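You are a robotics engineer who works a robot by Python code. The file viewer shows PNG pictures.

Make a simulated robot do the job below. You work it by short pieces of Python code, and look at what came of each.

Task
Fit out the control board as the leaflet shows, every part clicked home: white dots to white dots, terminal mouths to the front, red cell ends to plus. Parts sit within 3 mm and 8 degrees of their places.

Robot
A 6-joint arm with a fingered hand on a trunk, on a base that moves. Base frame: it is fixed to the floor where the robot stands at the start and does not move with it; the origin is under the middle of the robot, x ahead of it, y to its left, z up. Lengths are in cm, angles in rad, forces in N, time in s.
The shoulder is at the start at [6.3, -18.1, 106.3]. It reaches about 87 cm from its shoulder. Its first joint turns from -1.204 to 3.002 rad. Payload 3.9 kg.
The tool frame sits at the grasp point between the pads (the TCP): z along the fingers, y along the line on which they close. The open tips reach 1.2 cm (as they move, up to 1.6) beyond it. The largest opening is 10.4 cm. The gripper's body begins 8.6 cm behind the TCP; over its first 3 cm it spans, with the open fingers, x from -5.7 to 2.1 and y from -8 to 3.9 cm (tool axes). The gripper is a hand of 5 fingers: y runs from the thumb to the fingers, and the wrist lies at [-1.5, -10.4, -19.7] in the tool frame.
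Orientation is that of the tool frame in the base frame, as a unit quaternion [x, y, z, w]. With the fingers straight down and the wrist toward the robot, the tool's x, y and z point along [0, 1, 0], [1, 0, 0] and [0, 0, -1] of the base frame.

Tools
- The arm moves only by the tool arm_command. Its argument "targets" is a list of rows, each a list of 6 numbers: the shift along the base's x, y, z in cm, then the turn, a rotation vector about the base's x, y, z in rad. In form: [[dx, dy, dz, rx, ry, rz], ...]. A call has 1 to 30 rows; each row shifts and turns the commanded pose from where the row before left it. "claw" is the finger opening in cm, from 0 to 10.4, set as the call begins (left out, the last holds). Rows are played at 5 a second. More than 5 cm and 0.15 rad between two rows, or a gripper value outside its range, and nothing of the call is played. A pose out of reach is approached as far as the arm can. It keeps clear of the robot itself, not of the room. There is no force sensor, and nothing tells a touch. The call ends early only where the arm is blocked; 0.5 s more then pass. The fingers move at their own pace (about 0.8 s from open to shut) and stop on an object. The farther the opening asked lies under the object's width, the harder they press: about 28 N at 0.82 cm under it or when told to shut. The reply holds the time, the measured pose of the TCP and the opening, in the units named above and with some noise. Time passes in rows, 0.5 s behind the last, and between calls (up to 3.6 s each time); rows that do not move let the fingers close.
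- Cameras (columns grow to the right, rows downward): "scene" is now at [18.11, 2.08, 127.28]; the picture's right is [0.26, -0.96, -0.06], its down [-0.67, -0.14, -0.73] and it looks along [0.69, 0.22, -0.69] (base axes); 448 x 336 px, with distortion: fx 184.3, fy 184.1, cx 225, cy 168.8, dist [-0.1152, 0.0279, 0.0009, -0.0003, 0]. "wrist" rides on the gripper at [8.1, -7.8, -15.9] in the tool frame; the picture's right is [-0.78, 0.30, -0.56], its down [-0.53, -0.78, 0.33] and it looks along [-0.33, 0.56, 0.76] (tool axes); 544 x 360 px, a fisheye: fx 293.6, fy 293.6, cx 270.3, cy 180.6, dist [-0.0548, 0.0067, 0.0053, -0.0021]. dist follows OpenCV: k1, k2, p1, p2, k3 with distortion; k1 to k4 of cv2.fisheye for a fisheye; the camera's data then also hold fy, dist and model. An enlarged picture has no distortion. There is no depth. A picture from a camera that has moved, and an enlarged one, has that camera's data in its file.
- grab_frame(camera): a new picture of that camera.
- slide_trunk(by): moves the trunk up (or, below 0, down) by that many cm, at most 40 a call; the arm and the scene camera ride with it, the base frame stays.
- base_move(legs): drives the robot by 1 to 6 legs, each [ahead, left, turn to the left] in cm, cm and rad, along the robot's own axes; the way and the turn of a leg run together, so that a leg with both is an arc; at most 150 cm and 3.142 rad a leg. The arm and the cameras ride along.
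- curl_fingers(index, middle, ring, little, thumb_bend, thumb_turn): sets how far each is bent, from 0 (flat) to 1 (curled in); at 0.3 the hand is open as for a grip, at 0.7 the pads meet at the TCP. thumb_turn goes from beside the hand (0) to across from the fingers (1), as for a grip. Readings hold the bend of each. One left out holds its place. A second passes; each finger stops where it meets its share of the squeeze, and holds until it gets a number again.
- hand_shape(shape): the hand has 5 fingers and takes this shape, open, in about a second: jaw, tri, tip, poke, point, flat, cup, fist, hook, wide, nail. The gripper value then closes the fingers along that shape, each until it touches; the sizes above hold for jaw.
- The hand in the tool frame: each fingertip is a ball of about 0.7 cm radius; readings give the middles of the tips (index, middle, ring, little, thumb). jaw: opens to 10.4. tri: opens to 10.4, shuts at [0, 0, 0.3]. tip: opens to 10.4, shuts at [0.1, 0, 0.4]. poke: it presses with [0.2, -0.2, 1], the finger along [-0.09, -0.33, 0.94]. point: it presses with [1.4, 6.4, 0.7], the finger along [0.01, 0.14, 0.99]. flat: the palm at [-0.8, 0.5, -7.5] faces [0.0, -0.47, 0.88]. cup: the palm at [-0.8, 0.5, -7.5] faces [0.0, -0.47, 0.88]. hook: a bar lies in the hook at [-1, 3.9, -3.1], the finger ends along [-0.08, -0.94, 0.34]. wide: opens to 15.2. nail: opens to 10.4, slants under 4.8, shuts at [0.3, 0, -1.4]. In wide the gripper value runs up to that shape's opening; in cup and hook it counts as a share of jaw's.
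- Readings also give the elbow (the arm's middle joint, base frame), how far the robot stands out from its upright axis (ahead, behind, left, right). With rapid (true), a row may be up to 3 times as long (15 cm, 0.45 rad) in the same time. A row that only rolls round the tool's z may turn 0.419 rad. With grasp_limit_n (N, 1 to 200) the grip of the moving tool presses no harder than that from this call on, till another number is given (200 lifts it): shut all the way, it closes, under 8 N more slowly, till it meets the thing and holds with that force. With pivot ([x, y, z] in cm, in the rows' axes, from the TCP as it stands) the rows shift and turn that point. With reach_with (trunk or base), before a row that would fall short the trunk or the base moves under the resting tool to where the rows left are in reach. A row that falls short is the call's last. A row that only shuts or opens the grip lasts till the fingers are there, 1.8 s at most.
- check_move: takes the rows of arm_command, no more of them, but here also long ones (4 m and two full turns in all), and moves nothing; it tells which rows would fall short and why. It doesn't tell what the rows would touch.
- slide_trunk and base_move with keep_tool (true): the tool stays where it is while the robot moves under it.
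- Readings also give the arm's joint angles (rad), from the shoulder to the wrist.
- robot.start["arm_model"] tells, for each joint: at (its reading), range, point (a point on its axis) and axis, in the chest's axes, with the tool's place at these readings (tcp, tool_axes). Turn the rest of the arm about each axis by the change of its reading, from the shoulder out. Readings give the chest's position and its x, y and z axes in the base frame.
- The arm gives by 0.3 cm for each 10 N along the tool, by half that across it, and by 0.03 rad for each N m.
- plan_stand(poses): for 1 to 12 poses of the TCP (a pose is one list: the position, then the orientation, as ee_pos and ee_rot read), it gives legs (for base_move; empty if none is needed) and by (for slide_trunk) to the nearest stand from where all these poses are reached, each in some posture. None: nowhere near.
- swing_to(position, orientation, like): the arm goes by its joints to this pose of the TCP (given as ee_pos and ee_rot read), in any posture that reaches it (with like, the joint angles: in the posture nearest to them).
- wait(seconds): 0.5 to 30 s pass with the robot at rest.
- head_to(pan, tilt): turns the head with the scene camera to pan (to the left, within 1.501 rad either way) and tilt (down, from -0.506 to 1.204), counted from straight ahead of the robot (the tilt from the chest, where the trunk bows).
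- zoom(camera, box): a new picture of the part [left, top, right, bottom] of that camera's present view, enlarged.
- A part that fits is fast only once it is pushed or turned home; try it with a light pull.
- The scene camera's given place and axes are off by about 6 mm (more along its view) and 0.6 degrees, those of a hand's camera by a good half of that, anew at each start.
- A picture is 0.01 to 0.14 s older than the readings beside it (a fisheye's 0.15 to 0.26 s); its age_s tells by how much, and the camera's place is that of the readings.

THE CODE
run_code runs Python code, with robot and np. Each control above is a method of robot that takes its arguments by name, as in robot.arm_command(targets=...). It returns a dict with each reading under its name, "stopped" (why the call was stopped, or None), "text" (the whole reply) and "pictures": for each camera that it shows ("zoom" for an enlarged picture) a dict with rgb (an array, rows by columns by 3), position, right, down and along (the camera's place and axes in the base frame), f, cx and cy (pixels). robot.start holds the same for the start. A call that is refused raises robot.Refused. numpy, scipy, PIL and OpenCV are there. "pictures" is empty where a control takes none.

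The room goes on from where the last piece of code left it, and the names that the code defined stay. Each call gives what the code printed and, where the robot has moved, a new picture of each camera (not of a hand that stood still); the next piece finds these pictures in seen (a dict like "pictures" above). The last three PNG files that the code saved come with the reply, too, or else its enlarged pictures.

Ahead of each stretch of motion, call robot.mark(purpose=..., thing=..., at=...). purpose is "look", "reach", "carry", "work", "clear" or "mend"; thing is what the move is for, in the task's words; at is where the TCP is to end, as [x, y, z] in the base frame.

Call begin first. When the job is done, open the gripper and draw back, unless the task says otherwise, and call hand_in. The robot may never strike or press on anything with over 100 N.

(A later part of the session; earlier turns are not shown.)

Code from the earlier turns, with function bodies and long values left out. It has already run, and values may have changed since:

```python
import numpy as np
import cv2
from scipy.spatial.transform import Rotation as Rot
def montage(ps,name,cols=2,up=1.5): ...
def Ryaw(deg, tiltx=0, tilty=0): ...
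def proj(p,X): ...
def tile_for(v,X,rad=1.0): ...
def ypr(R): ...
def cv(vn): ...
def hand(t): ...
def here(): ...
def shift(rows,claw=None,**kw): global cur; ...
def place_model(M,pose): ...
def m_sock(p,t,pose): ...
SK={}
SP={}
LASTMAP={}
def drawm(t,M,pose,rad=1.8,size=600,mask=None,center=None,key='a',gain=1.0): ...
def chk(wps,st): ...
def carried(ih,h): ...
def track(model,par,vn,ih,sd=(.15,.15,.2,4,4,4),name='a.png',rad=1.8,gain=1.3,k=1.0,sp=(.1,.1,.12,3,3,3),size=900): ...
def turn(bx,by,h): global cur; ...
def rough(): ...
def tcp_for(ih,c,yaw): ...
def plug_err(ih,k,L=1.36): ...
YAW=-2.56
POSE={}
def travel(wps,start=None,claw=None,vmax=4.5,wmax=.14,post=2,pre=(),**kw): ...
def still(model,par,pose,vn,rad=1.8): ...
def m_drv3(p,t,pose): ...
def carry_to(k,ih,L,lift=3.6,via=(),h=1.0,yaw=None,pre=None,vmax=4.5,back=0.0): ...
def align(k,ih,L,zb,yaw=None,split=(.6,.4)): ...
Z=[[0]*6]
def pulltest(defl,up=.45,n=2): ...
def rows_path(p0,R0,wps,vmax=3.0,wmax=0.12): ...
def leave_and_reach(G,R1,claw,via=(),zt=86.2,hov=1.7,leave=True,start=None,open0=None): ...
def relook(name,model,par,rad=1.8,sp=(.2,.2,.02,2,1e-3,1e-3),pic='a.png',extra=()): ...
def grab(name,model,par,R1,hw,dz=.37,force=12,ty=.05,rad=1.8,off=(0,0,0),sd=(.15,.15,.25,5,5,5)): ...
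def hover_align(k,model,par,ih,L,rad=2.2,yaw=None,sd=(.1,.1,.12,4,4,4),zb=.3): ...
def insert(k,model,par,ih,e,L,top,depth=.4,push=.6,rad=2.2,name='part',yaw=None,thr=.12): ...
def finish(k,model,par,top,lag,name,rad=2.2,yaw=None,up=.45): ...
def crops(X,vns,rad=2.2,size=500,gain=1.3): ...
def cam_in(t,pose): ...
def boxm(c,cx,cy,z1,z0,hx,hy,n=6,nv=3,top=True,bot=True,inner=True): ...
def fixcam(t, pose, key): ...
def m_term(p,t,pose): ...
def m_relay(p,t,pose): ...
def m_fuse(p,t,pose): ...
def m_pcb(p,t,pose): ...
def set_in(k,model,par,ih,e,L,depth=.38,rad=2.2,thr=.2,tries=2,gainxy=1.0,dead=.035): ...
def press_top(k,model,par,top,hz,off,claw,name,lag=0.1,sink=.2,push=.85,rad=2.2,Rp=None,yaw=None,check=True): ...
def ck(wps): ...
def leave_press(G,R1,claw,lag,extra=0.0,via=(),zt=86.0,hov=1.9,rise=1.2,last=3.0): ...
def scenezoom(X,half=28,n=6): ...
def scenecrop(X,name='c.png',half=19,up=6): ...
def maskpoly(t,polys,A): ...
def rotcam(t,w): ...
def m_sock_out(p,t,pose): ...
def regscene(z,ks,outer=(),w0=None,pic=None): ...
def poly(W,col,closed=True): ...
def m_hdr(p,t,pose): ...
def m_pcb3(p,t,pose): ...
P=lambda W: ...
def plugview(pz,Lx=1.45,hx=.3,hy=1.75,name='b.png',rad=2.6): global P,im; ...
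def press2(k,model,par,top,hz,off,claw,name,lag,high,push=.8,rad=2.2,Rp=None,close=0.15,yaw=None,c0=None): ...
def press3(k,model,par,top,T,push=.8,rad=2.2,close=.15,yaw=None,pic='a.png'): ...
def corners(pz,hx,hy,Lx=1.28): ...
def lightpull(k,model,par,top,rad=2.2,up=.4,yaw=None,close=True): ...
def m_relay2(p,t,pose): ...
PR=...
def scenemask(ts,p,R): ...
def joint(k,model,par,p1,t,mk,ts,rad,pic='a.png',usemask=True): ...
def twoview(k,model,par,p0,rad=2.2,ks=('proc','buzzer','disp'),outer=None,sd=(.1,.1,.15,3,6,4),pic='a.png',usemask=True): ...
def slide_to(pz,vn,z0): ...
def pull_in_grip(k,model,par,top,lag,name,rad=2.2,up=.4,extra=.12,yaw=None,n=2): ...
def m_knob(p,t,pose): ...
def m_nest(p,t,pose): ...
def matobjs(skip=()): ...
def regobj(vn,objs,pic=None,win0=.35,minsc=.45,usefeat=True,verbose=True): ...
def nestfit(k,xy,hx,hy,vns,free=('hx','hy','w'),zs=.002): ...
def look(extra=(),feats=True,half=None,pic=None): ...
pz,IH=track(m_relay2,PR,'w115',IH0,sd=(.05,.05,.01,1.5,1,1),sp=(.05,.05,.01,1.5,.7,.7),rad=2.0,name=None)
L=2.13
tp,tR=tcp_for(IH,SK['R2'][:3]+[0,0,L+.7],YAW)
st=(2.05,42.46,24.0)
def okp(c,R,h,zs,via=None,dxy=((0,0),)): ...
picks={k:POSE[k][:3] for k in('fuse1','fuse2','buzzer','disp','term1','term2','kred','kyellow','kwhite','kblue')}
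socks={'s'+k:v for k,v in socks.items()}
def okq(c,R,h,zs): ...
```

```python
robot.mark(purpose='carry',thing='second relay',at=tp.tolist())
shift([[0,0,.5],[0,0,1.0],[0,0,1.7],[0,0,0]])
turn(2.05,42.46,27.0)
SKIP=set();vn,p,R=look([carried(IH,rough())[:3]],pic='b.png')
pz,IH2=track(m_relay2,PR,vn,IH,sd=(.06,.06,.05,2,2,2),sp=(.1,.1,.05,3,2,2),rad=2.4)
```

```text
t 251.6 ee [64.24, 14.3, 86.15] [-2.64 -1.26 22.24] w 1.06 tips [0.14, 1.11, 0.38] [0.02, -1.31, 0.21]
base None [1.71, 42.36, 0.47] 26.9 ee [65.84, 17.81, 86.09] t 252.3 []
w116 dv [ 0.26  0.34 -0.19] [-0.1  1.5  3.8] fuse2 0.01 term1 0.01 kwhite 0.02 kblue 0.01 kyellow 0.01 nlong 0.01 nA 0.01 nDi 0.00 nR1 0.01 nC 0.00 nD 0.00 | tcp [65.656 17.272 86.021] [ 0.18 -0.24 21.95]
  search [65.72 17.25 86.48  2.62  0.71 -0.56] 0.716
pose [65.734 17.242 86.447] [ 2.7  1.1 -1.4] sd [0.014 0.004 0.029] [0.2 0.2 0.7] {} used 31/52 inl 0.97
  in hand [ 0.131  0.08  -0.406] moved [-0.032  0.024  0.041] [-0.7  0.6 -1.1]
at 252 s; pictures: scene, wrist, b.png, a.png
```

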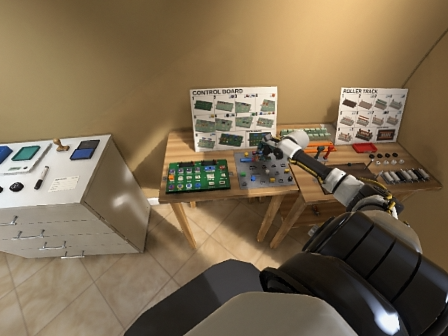

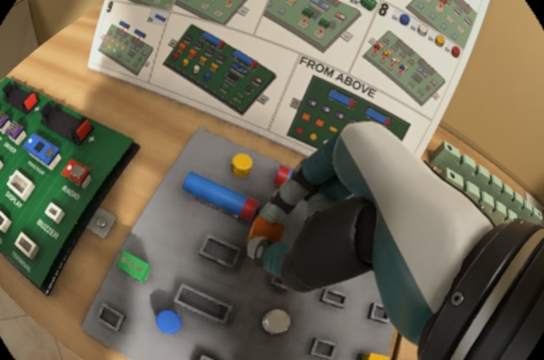

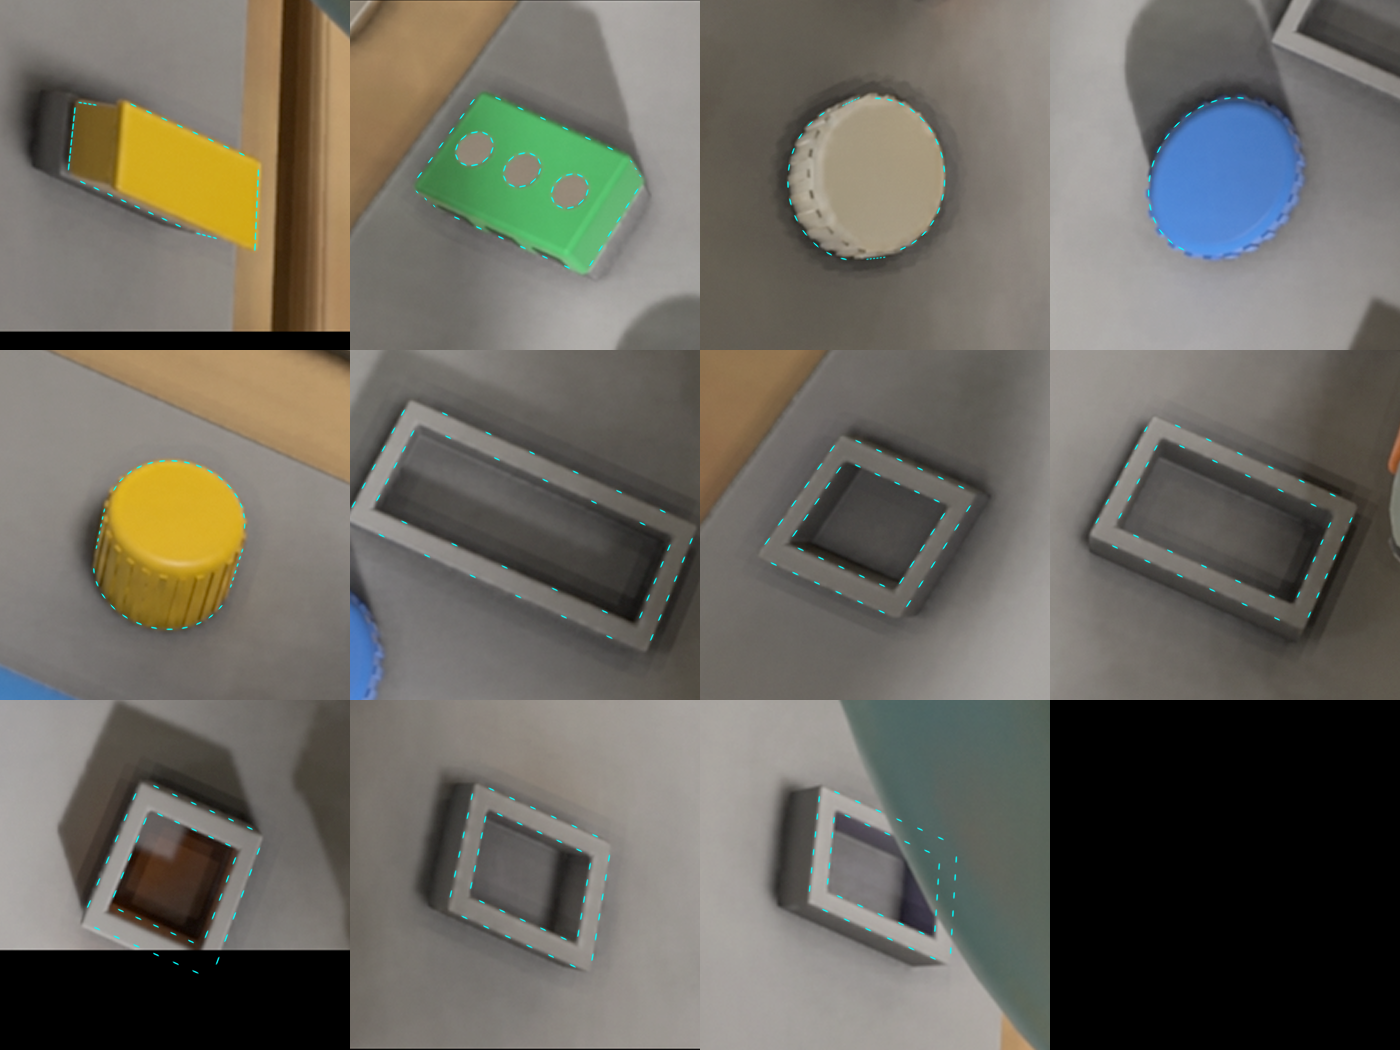

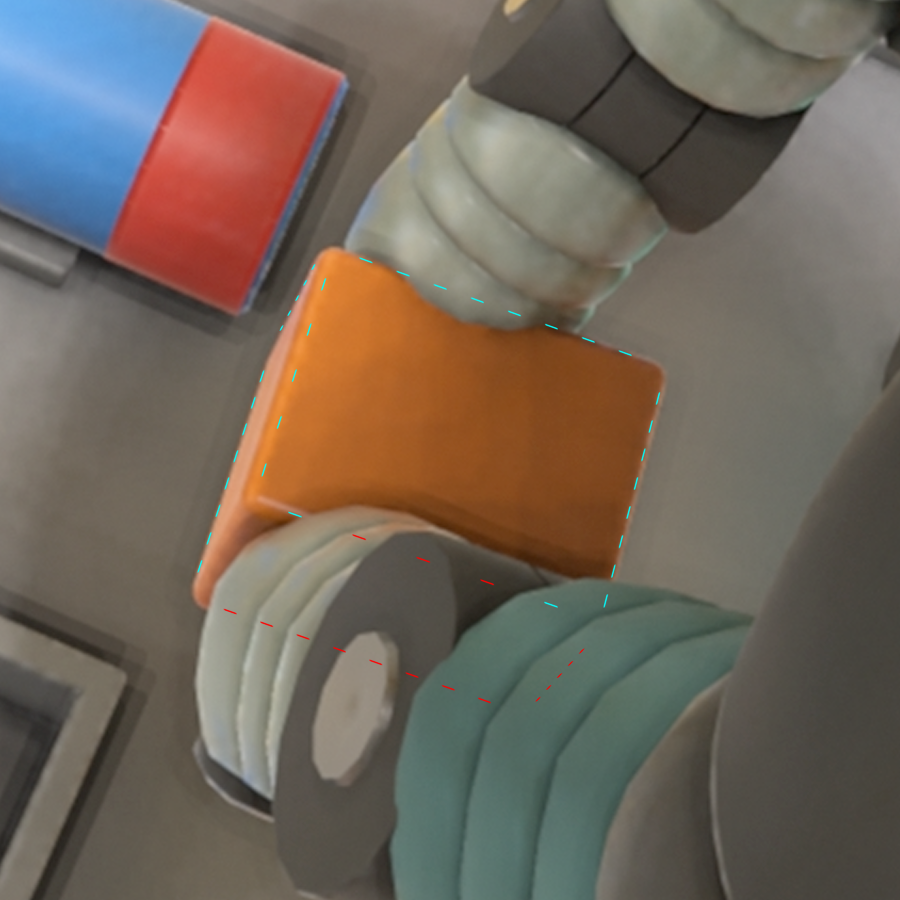

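```python
tp,tR=tcp_for(IH,SK['R2'][:3]+[0,0,L+.7],YAW)
robot.mark(purpose='carry',thing='second relay',at=tp.tolist())
travel([(tp+[0.3,-3,1.2],tR),(tp+[0,0,.8],tR,2.5),(tp,tR)])
vn,p,R=look([carried(IH,(tp,tR))[:3],SK['R2'][:3]])
pz,IH2=track(m_relay2,PR,vn,IH,sd=(.06,.06,.05,2,2,2),sp=(.1,.1,.05,3,2,2),rad=2.6);e,_=plug_err(IH2,'R2',L);e,_=plug_err(IH,'R2',L)
z=scenecrop(pz[:3]-[0,0,.5],'c.png')
```

```text
t 255.0 ee [61.84, 53.75, 85.14] [-4.25 -1.06 21.74] w 1.06 tips [0.07, 1.23, 0.42] [0.19, -1.34, 0.16]
  q [ 0.37 -0.14  0.    1.52 -0.2  -1.14  0.68]
no features
w117 n 7 rms 0.005 max 0.014 dv [-0.18 -0.08 -0.12] [-0.1 -2.7  0.5]
  map tcp [61.881 53.549 85.183] [-3.92 -1.21 21.45]
  search [61.94 53.51 85.68 -1.87  1.31  1.32] 0.724
pose [61.927 53.512 85.683] [-1.8  1.2 -0.2] sd [0.014 0.005 0.029] [0.2 0.2 0.7] {} used 30/52 inl 0.87
  in hand [ 0.152  0.045 -0.477] moved [-0.011 -0.01  -0.03 ] [-0.2  1.2 -0.5]
  plug bottom to socket top [-0.076 -0.356 -0.875] yaw err -0.8 tilt [ 1.2 -0.2]
  plug bottom to socket top [-0.07  -0.334 -0.85 ] yaw err -0.4 tilt [0.  0.3]
at 255 s; pictures: scene, wrist, a.png, c.png
```

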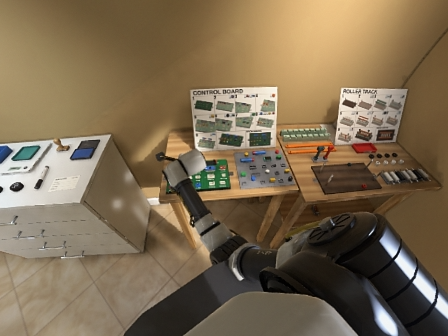

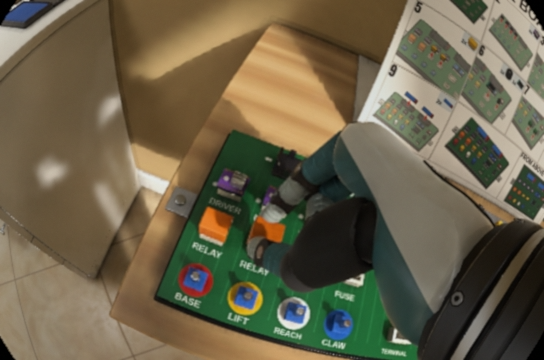

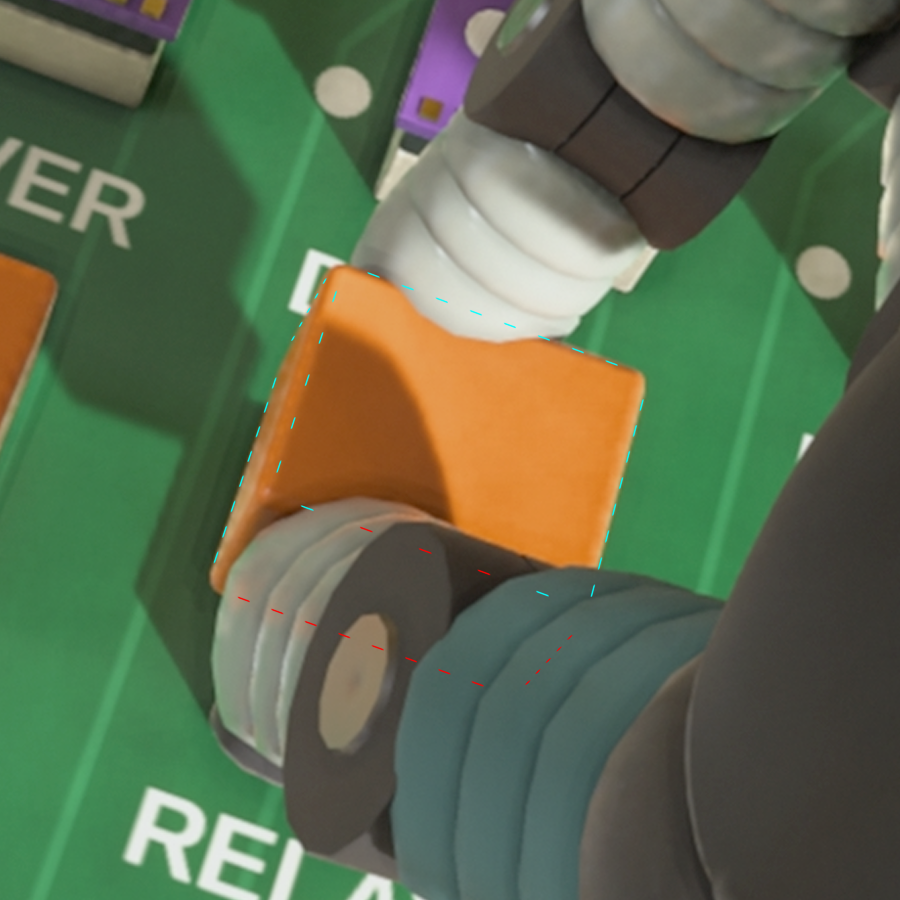

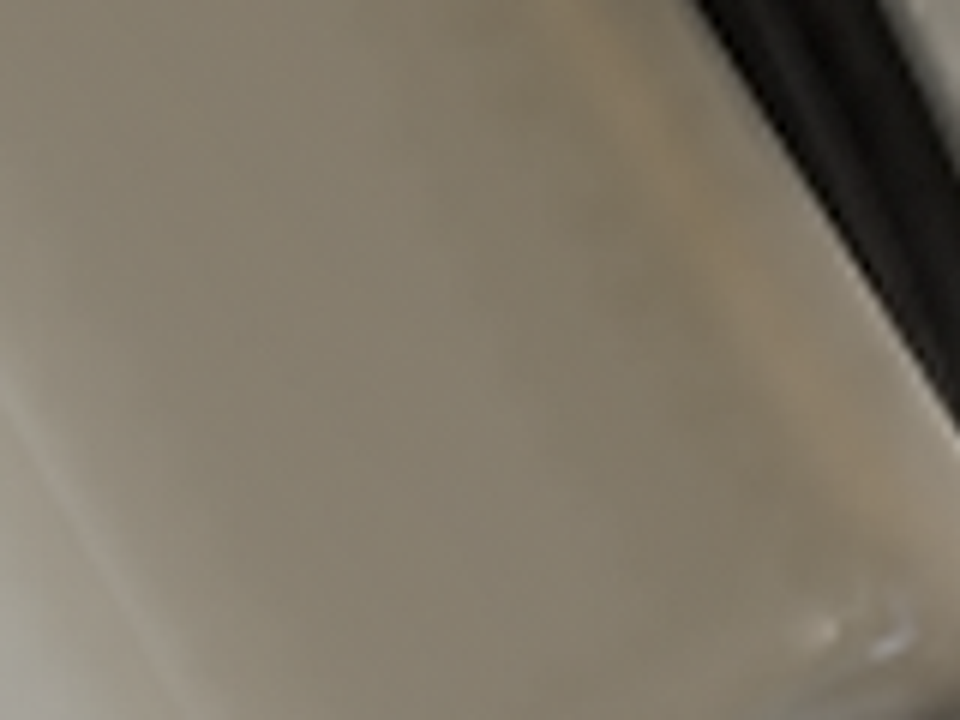

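```python
def avg_ih(a,b,w=.5): return (a[0]*(1-w)+b[0]*w, (Rot.from_rotvec(Rot.from_matrix(b[1]@a[1].T).as_rotvec()*w).as_matrix())@a[1])
IH=avg_ih(IH,IH2)
robot.mark(purpose='carry',thing='second relay',at=tcp_for(IH,SK['R2'][:3]+[0,0,L+.2],YAW)[0].tolist())
shift(align('R2',IH,L,.22)+Z*2)
vn,p,R=look([carried(IH,rough())[:3],SK['R2'][:3]])
pz,IH2=track(m_relay2,PR,vn,IH,sd=(.06,.06,.05,2,2,2),sp=(.1,.1,.05,3,2,2),rad=2.6);e2,_=plug_err(IH2,'R2',L);e,_=plug_err(IH,'R2',L)
```

```text
t 255.9 ee [61.75, 53.45, 84.44] [-4.63 -1.7  21.31] w 1.05 tips [0.07, 1.23, 0.42] [0.26, -1.29, 0.21]
w118 n 11 rms 0.006 max 0.015 dv [-0.02  0.02  0.04] [-0.1 -1.9 -0.3]
  map tcp [61.957 53.144 84.401] [-4.3  -1.76 20.91]
  search [62.   53.21 84.91 -7.82  0.7  -1.54] 0.665
pose [61.99  53.218 84.974] [-8.2  0.6 -0.6] sd [0.016 0.007 0.035] [0.2 0.2 0.8] {} used 28/52 inl 0.93
  in hand [ 0.276  0.029 -0.507] moved [ 0.119 -0.022 -0.045] [-2.2  0.6  5.2]
  plug bottom to socket top [-0.155 -0.043 -0.165] yaw err 5.6 tilt [ 0.6 -0.6]
  plug bottom to socket top [-0.159  0.075 -0.081] yaw err -0.0 tilt [ 0.1 -0.3]
at 256 s; pictures: scene, wrist, a.png
```

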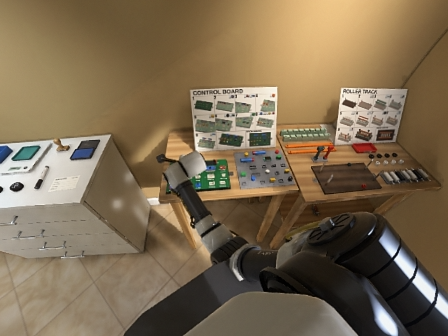

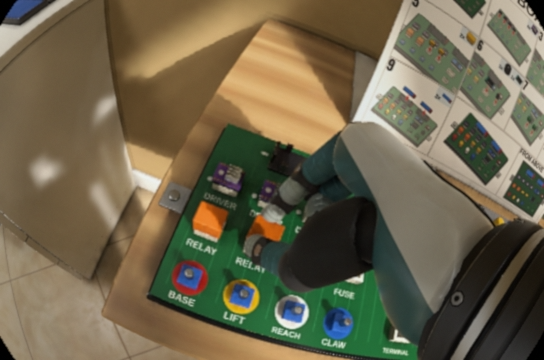

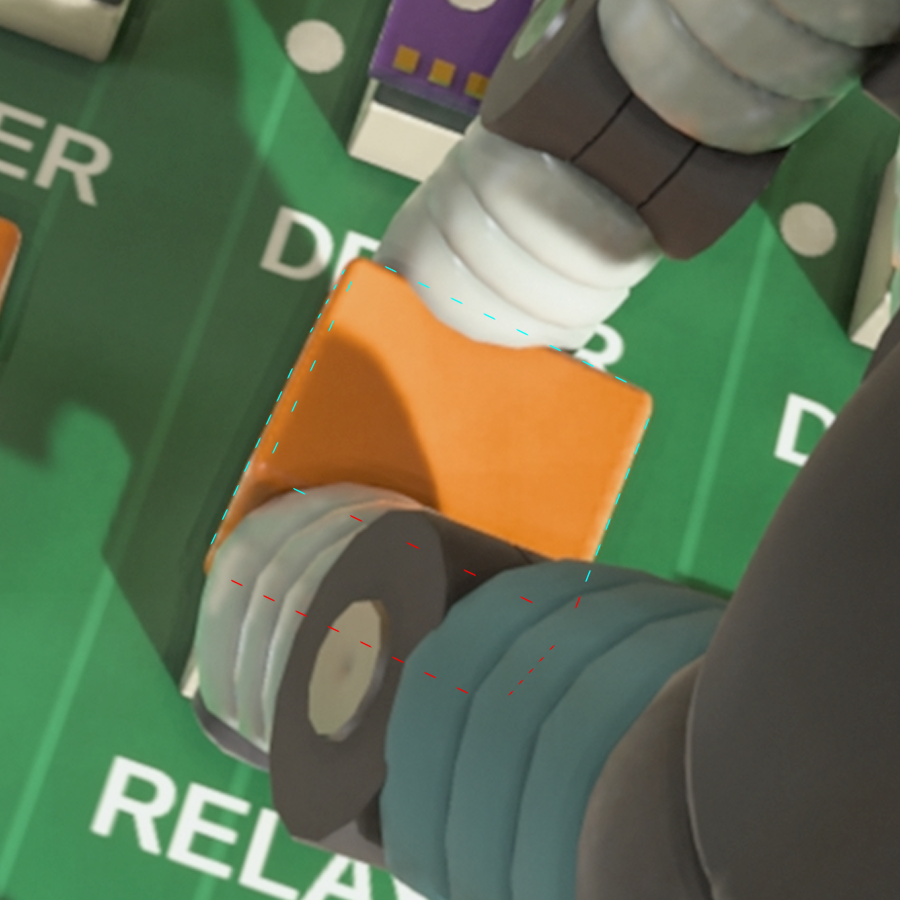

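```python
cur=robot.wait(seconds=.5);print(cur['ee_pos'],cur['width'],cur['fingertips'][0],cur['fingertips'][4],{k:v for k,v in cur.items() if 'bend' in k})
vn,p,R=look([carried(IH2,rough())[:3],SK['R2'][:3]])
pz,IH3=track(m_relay2,PR,vn,IH2,sd=(.06,.06,.05,2,2,2),sp=(.1,.1,.05,3,2,2),rad=2.6,name=None);e2,_=plug_err(IH3,'R2',L)
ims=[]
for v in('w115','w116','w117','w118',vn):
    h=hand(cv(v)['full']);c=carried(IH,h);t=tile_for(cv(v),c[:3],2.2);ims.append(drawm(t,m_relay2(PR,t,c),c,2.2,466,gain=1.3))
montage(ims,'a.png',3,1)
```

```text
[61.74, 53.47, 84.45] 1.04 [0.07, 1.23, 0.42] [0.17, -1.26, 0.2] {'bend': [0.66, 1.0, 1.0, 1.0, 0.65, 1.0]}
w119 n 11 rms 0.005 max 0.015 dv [-0.    0.03  0.03] [-0.1 -2.5 -0.2]
  map tcp [61.944 53.161 84.406] [-4.29 -1.72 20.96]
  search [61.95 53.22 84.98 -7.46  0.33 -0.93] 0.702
pose [61.95  53.223 85.007] [-7.7  0.1 -1.2] sd [0.014 0.006 0.031] [0.2 0.2 0.8] {} used 29/52 inl 0.93
  in hand [ 0.273  0.002 -0.539] moved [-0.003 -0.027 -0.031] [-0.5 -0.6 -0.7]
  plug bottom to socket top [-0.137 -0.027 -0.199] yaw err 5.1 tilt [ 0.1 -1.2]
at 256 s; pictures: scene, wrist, a.png
```

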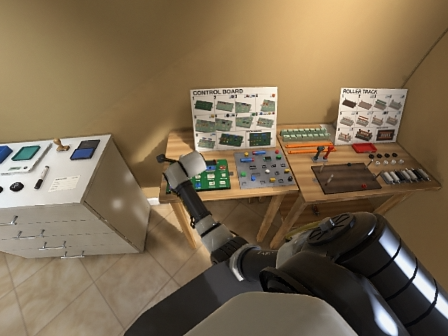

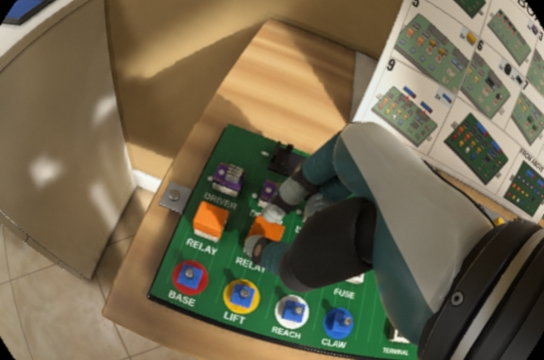

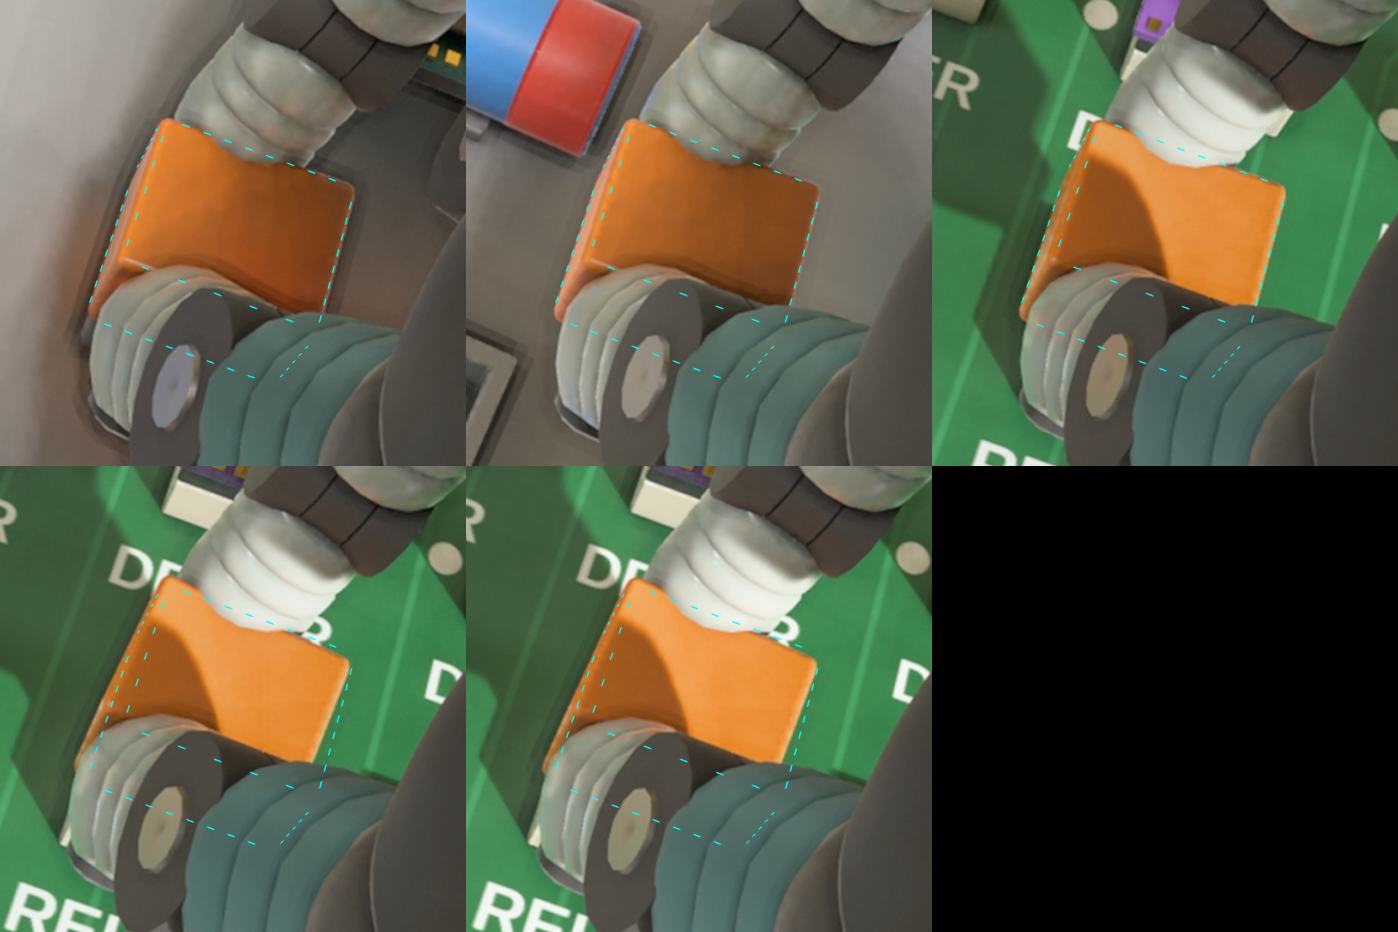

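```python
shift([[-.13,0.02,.15]]+Z*2)
vn,p,R=look([carried(IH2,rough())[:3],SK['R2'][:3]])
pz,IH3=track(m_relay2,PR,vn,IH2,sd=(.08,.06,.05,3,2,2),sp=(.1,.1,.05,3,2,2),rad=2.6);e2,_=plug_err(IH3,'R2',L);e,_=plug_err(IH,'R2',L)
```

```text
t 257.1 ee [61.88, 53.48, 84.73] [-4.47 -1.67 21.31] w 1.04 tips [0.07, 1.23, 0.42] [0.17, -1.26, 0.2]
w120 n 11 rms 0.006 max 0.014 dv [-0.    0.06  0.  ] [-1.  -1.6  1.4]
  map tcp [61.896 53.145 84.5  ] [-4.26 -1.82 20.9 ]
  search [61.89 53.2  85.09 -6.91  0.69 -0.46] 0.707
pose [61.919 53.19  85.069] [-7.3  0.8 -1.4] sd [0.015 0.006 0.033] [0.2 0.2 0.7] {} used 27/52 inl 1.00
  in hand [ 0.247  0.021 -0.514] moved [-0.029 -0.007 -0.007] [-0.4  0.2 -1.1]
  plug bottom to socket top [-0.115 -0.019 -0.261] yaw err 4.7 tilt [ 0.8 -1.4]
  plug bottom to socket top [-0.1    0.074 -0.18 ] yaw err -0.0 tilt [ 0.  -0.4]
at 257 s; pictures: scene, wrist, a.png
```

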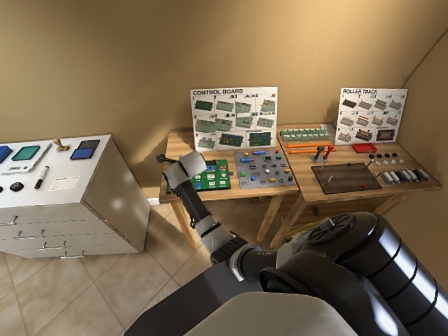

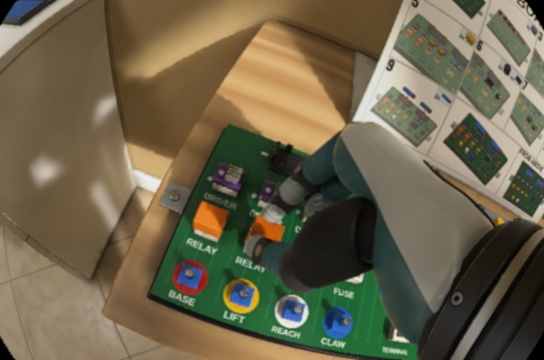

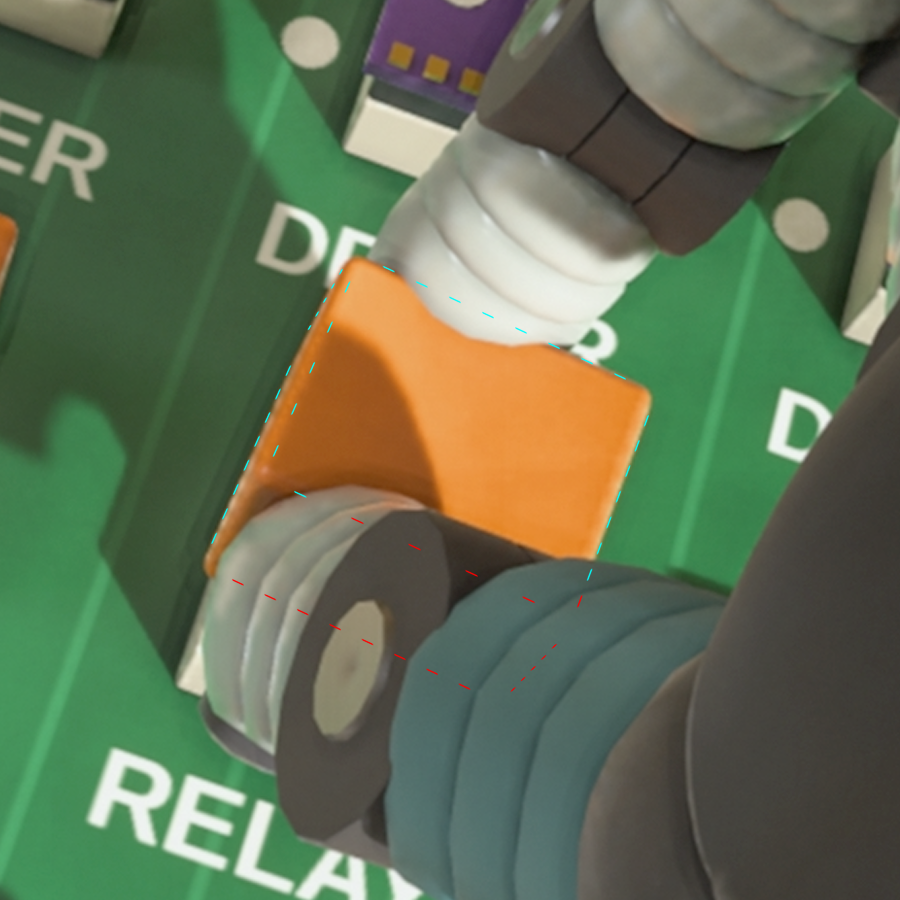

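```python
IH=IH3
shift(align('R2',IH,L,.24,split=(1,))+Z*2)
vn,p,R=look([carried(IH,rough())[:3],SK['R2'][:3]])
pz,IH3=track(m_relay2,PR,vn,IH,sd=(.08,.06,.05,3,2,2),sp=(.1,.1,.05,3,2,2),rad=2.6);e2,_=plug_err(IH3,'R2',L);e,_=plug_err(IH,'R2',L)
```

```text
t 257.8 ee [61.69, 53.42, 84.7] [-0.53  1.55 20.7 ] w 1.01 tips [0.07, 1.23, 0.42] [0.13, -1.29, 0.29]
w121 n 11 rms 0.007 max 0.024 dv [-0.07 -0.02 -0.  ] [-0.8  2.1  4.3]
  map tcp [61.773 53.218 84.524] [-0.7   1.2  20.36]
  search [61.78 53.26 85.09 -2.08  0.23  1.85] 0.715
pose [61.792 53.262 85.095] [-2.5  0.2  0.9] sd [0.013 0.004 0.03 ] [0.2 0.2 0.7] {} used 29/52 inl 0.93
  in hand [ 0.24   0.005 -0.521] moved [-0.007 -0.016 -0.007] [ 0.8 -0.  -0.1]
  plug bottom to socket top [ 0.097 -0.072 -0.287] yaw err -0.1 tilt [0.2 0.9]
  plug bottom to socket top [ 0.056 -0.081 -0.283] yaw err 0.3 tilt [0.2 0.2]
at 258 s; pictures: scene, wrist, a.png
```

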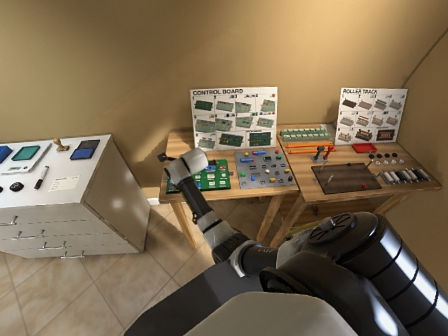

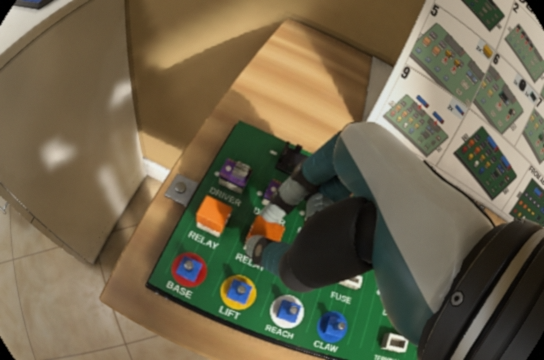

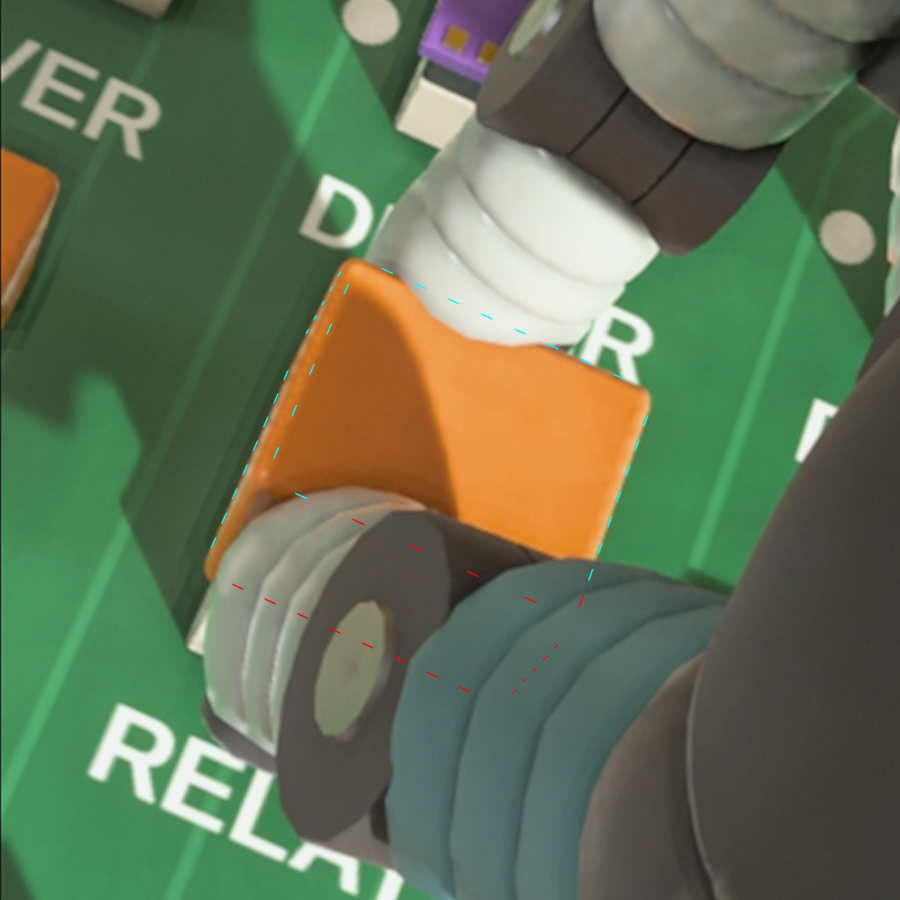

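```python
IH=avg_ih(IH,IH3);e,_=plug_err(IH,'R2',L);p,R=here()
robot.mark(purpose='work',thing='second relay',at=(p+e-[0,0,.35]).tolist())
shift([[e[0],e[1],-.08],[0,0,e[2]+.08-.1],[0,0,-.25]]+Z*2);zc=p[2]+e[2]-.35
vn,p,R=look([carried(IH,rough())[:3],SK['R2'][:3]]);print('lag',p[2]-zc)
pz,IH3=track(m_relay2,PR,vn,IH,sd=(.08,.06,.08,3,3,3),sp=(.1,.1,.05,3,2,2),rad=2.6);e2,_=plug_err(IH3,'R2',L)
```

```text
plug bottom to socket top [ 0.077 -0.077 -0.285] yaw err 0.1 tilt [0.2 0.6]
t 258.9 ee [61.87, 53.4, 84.31] [-0.86  1.08 20.96] w 1.01 tips [-0.02, 1.12, 0.36] [0.13, -1.29, 0.29]
w122 n 10 rms 0.005 max 0.020 dv [ 0.03  0.01 -0.1 ] [ 1.  -1.4  0.3]
  map tcp [61.907 53.202 84.214] [-0.34  0.99 20.55]
lag 0.3250135814197108
  search [61.9  53.22 84.79 -0.19  0.3  -1.03] 0.714
pose [61.937 53.212 84.767] [-0.8  0.4 -1.7] sd [0.014 0.005 0.031] [0.2 0.2 0.7] {} used 29/52 inl 0.93
  in hand [ 0.204  0.02  -0.515] moved [-0.04   0.007  0.003] [-1.2 -0.1 -2.2]
  plug bottom to socket top [-0.145 -0.028  0.041] yaw err -1.8 tilt [ 0.4 -1.7]
at 259 s; pictures: scene, wrist, a.png
```

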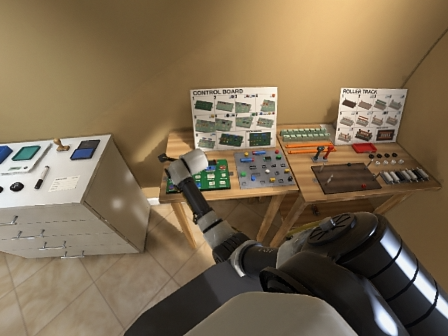

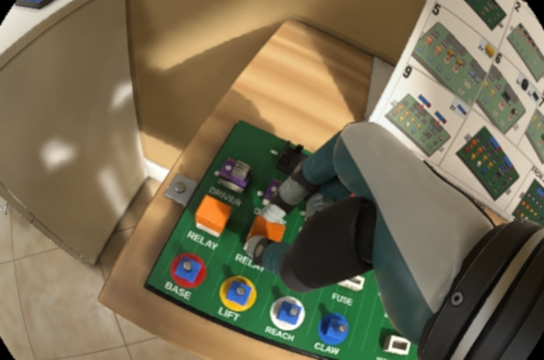

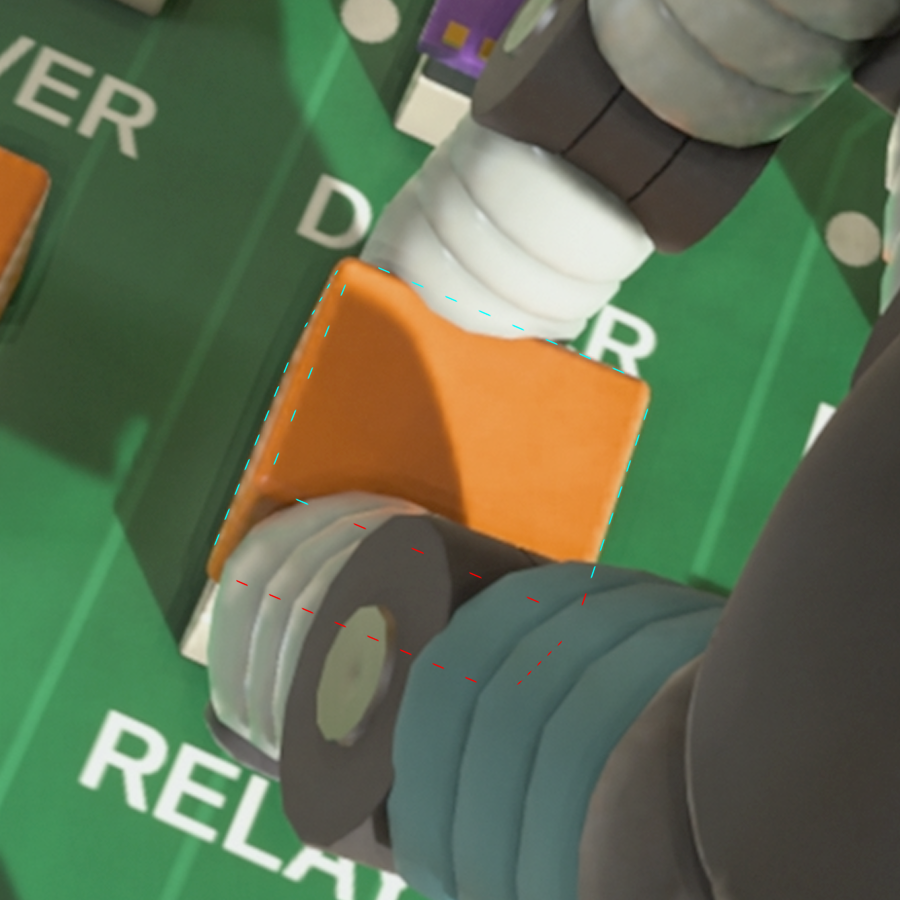

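```python
shift([[-.09,0,0],[0,0,-.15],[0,0,-.15]]+Z*2);zc-=.3
vn,p,R=look([carried(IH,rough())[:3],SK['R2'][:3]]);print('lag',p[2]-zc)
pz,IH3=track(m_relay2,PR,vn,IH3,sd=(.08,.06,.08,3,3,3),sp=(.1,.1,.05,3,2,2),rad=2.6);e2,_=plug_err(IH3,'R2',L)
```

```text
t 260.0 ee [61.8, 53.39, 84.25] [-0.5   0.9  21.03] w 1.03 tips [0.1, 1.17, 0.43] [0.05, -1.18, 0.21]
w123 n 10 rms 0.006 max 0.020 dv [ 0.03  0.04 -0.01] [-0.2 -1.2  0.1]
  map tcp [61.875 53.222 84.067] [-0.28  0.74 20.61]
lag 0.47799089999642774
  search [61.85 53.24 84.68 -0.23 -0.44 -1.7 ] 0.707
pose [61.887 53.242 84.68 ] [-0.4 -0.4 -3.5] sd [0.015 0.005 0.033] [0.2 0.2 0.8] {} used 31/52 inl 0.87
  in hand [ 0.235  0.004 -0.567] moved [ 0.031 -0.016 -0.053] [-1.3 -0.9 -0.9]
  plug bottom to socket top [-0.161 -0.027  0.124] yaw err -2.2 tilt [-0.4 -3.5]
at 260 s; pictures: scene, wrist, a.png
```

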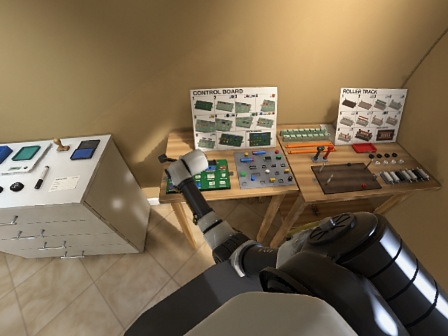

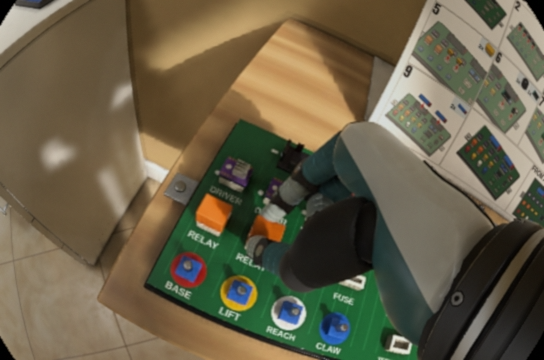

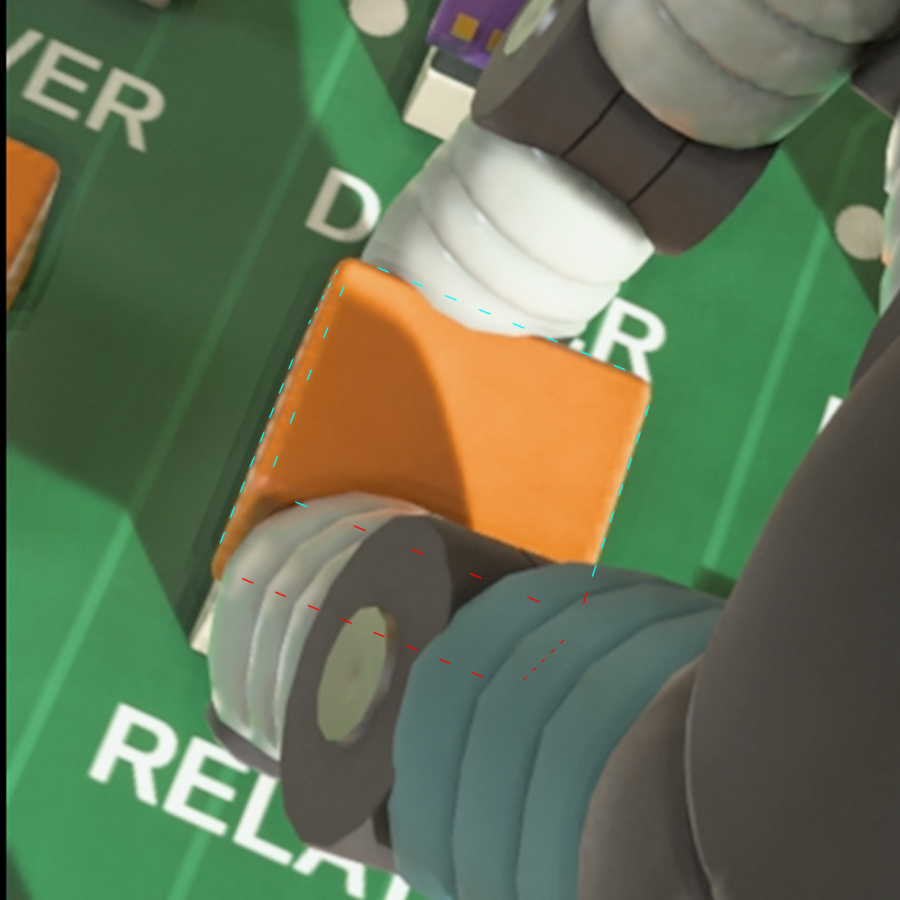

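```python
ims=[]
for v,c in(('w114',POSE['relay2']),('w121',np.r_[SK['R2'][:2]+[-.07,.07],85.09,YAW,0,0]),('w122',np.r_[SK['R2'][:2],84.77,YAW,0,0]),('w123',np.r_[SK['R2'][:2],84.68,YAW,0,0])):
    t=tile_for(cv(v),c[:3],2.2);ctr=c[:3]+[-.4,.7,-.7]
    im=drawm(t,m_relay2(PR,t,c),c,1.3,700,gain=1.3,center=ctr)
    if v!='w114':
        t_,A=LASTMAP['a'];W,D=place_model(m_sock(SP['R2'],t,SK['R2']),SK['R2']);Pp=lambda X:proj(t,X)@A[:,:2].T+A[:,2]
        for a,b in zip(Pp(W-.05*D),Pp(W+.05*D)):cv2.line(im,tuple(np.round(a).astype(int)),tuple(np.round(b).astype(int)),(255,255,0),1)
    ims.append(im)
montage(ims,'a.png',2,1)
print(SP['R2'],cam_in(t,c))
```

```text
{'hx': np.float64(0.8006391900644123), 'hy': np.float64(0.9034806216148996), 'w': np.float64(0.301398811622898), 'h': np.float64(0.7350460861590263)} [-7.61803991  1.67123403 17.22632788]
at 260 s; pictures: a.png
```

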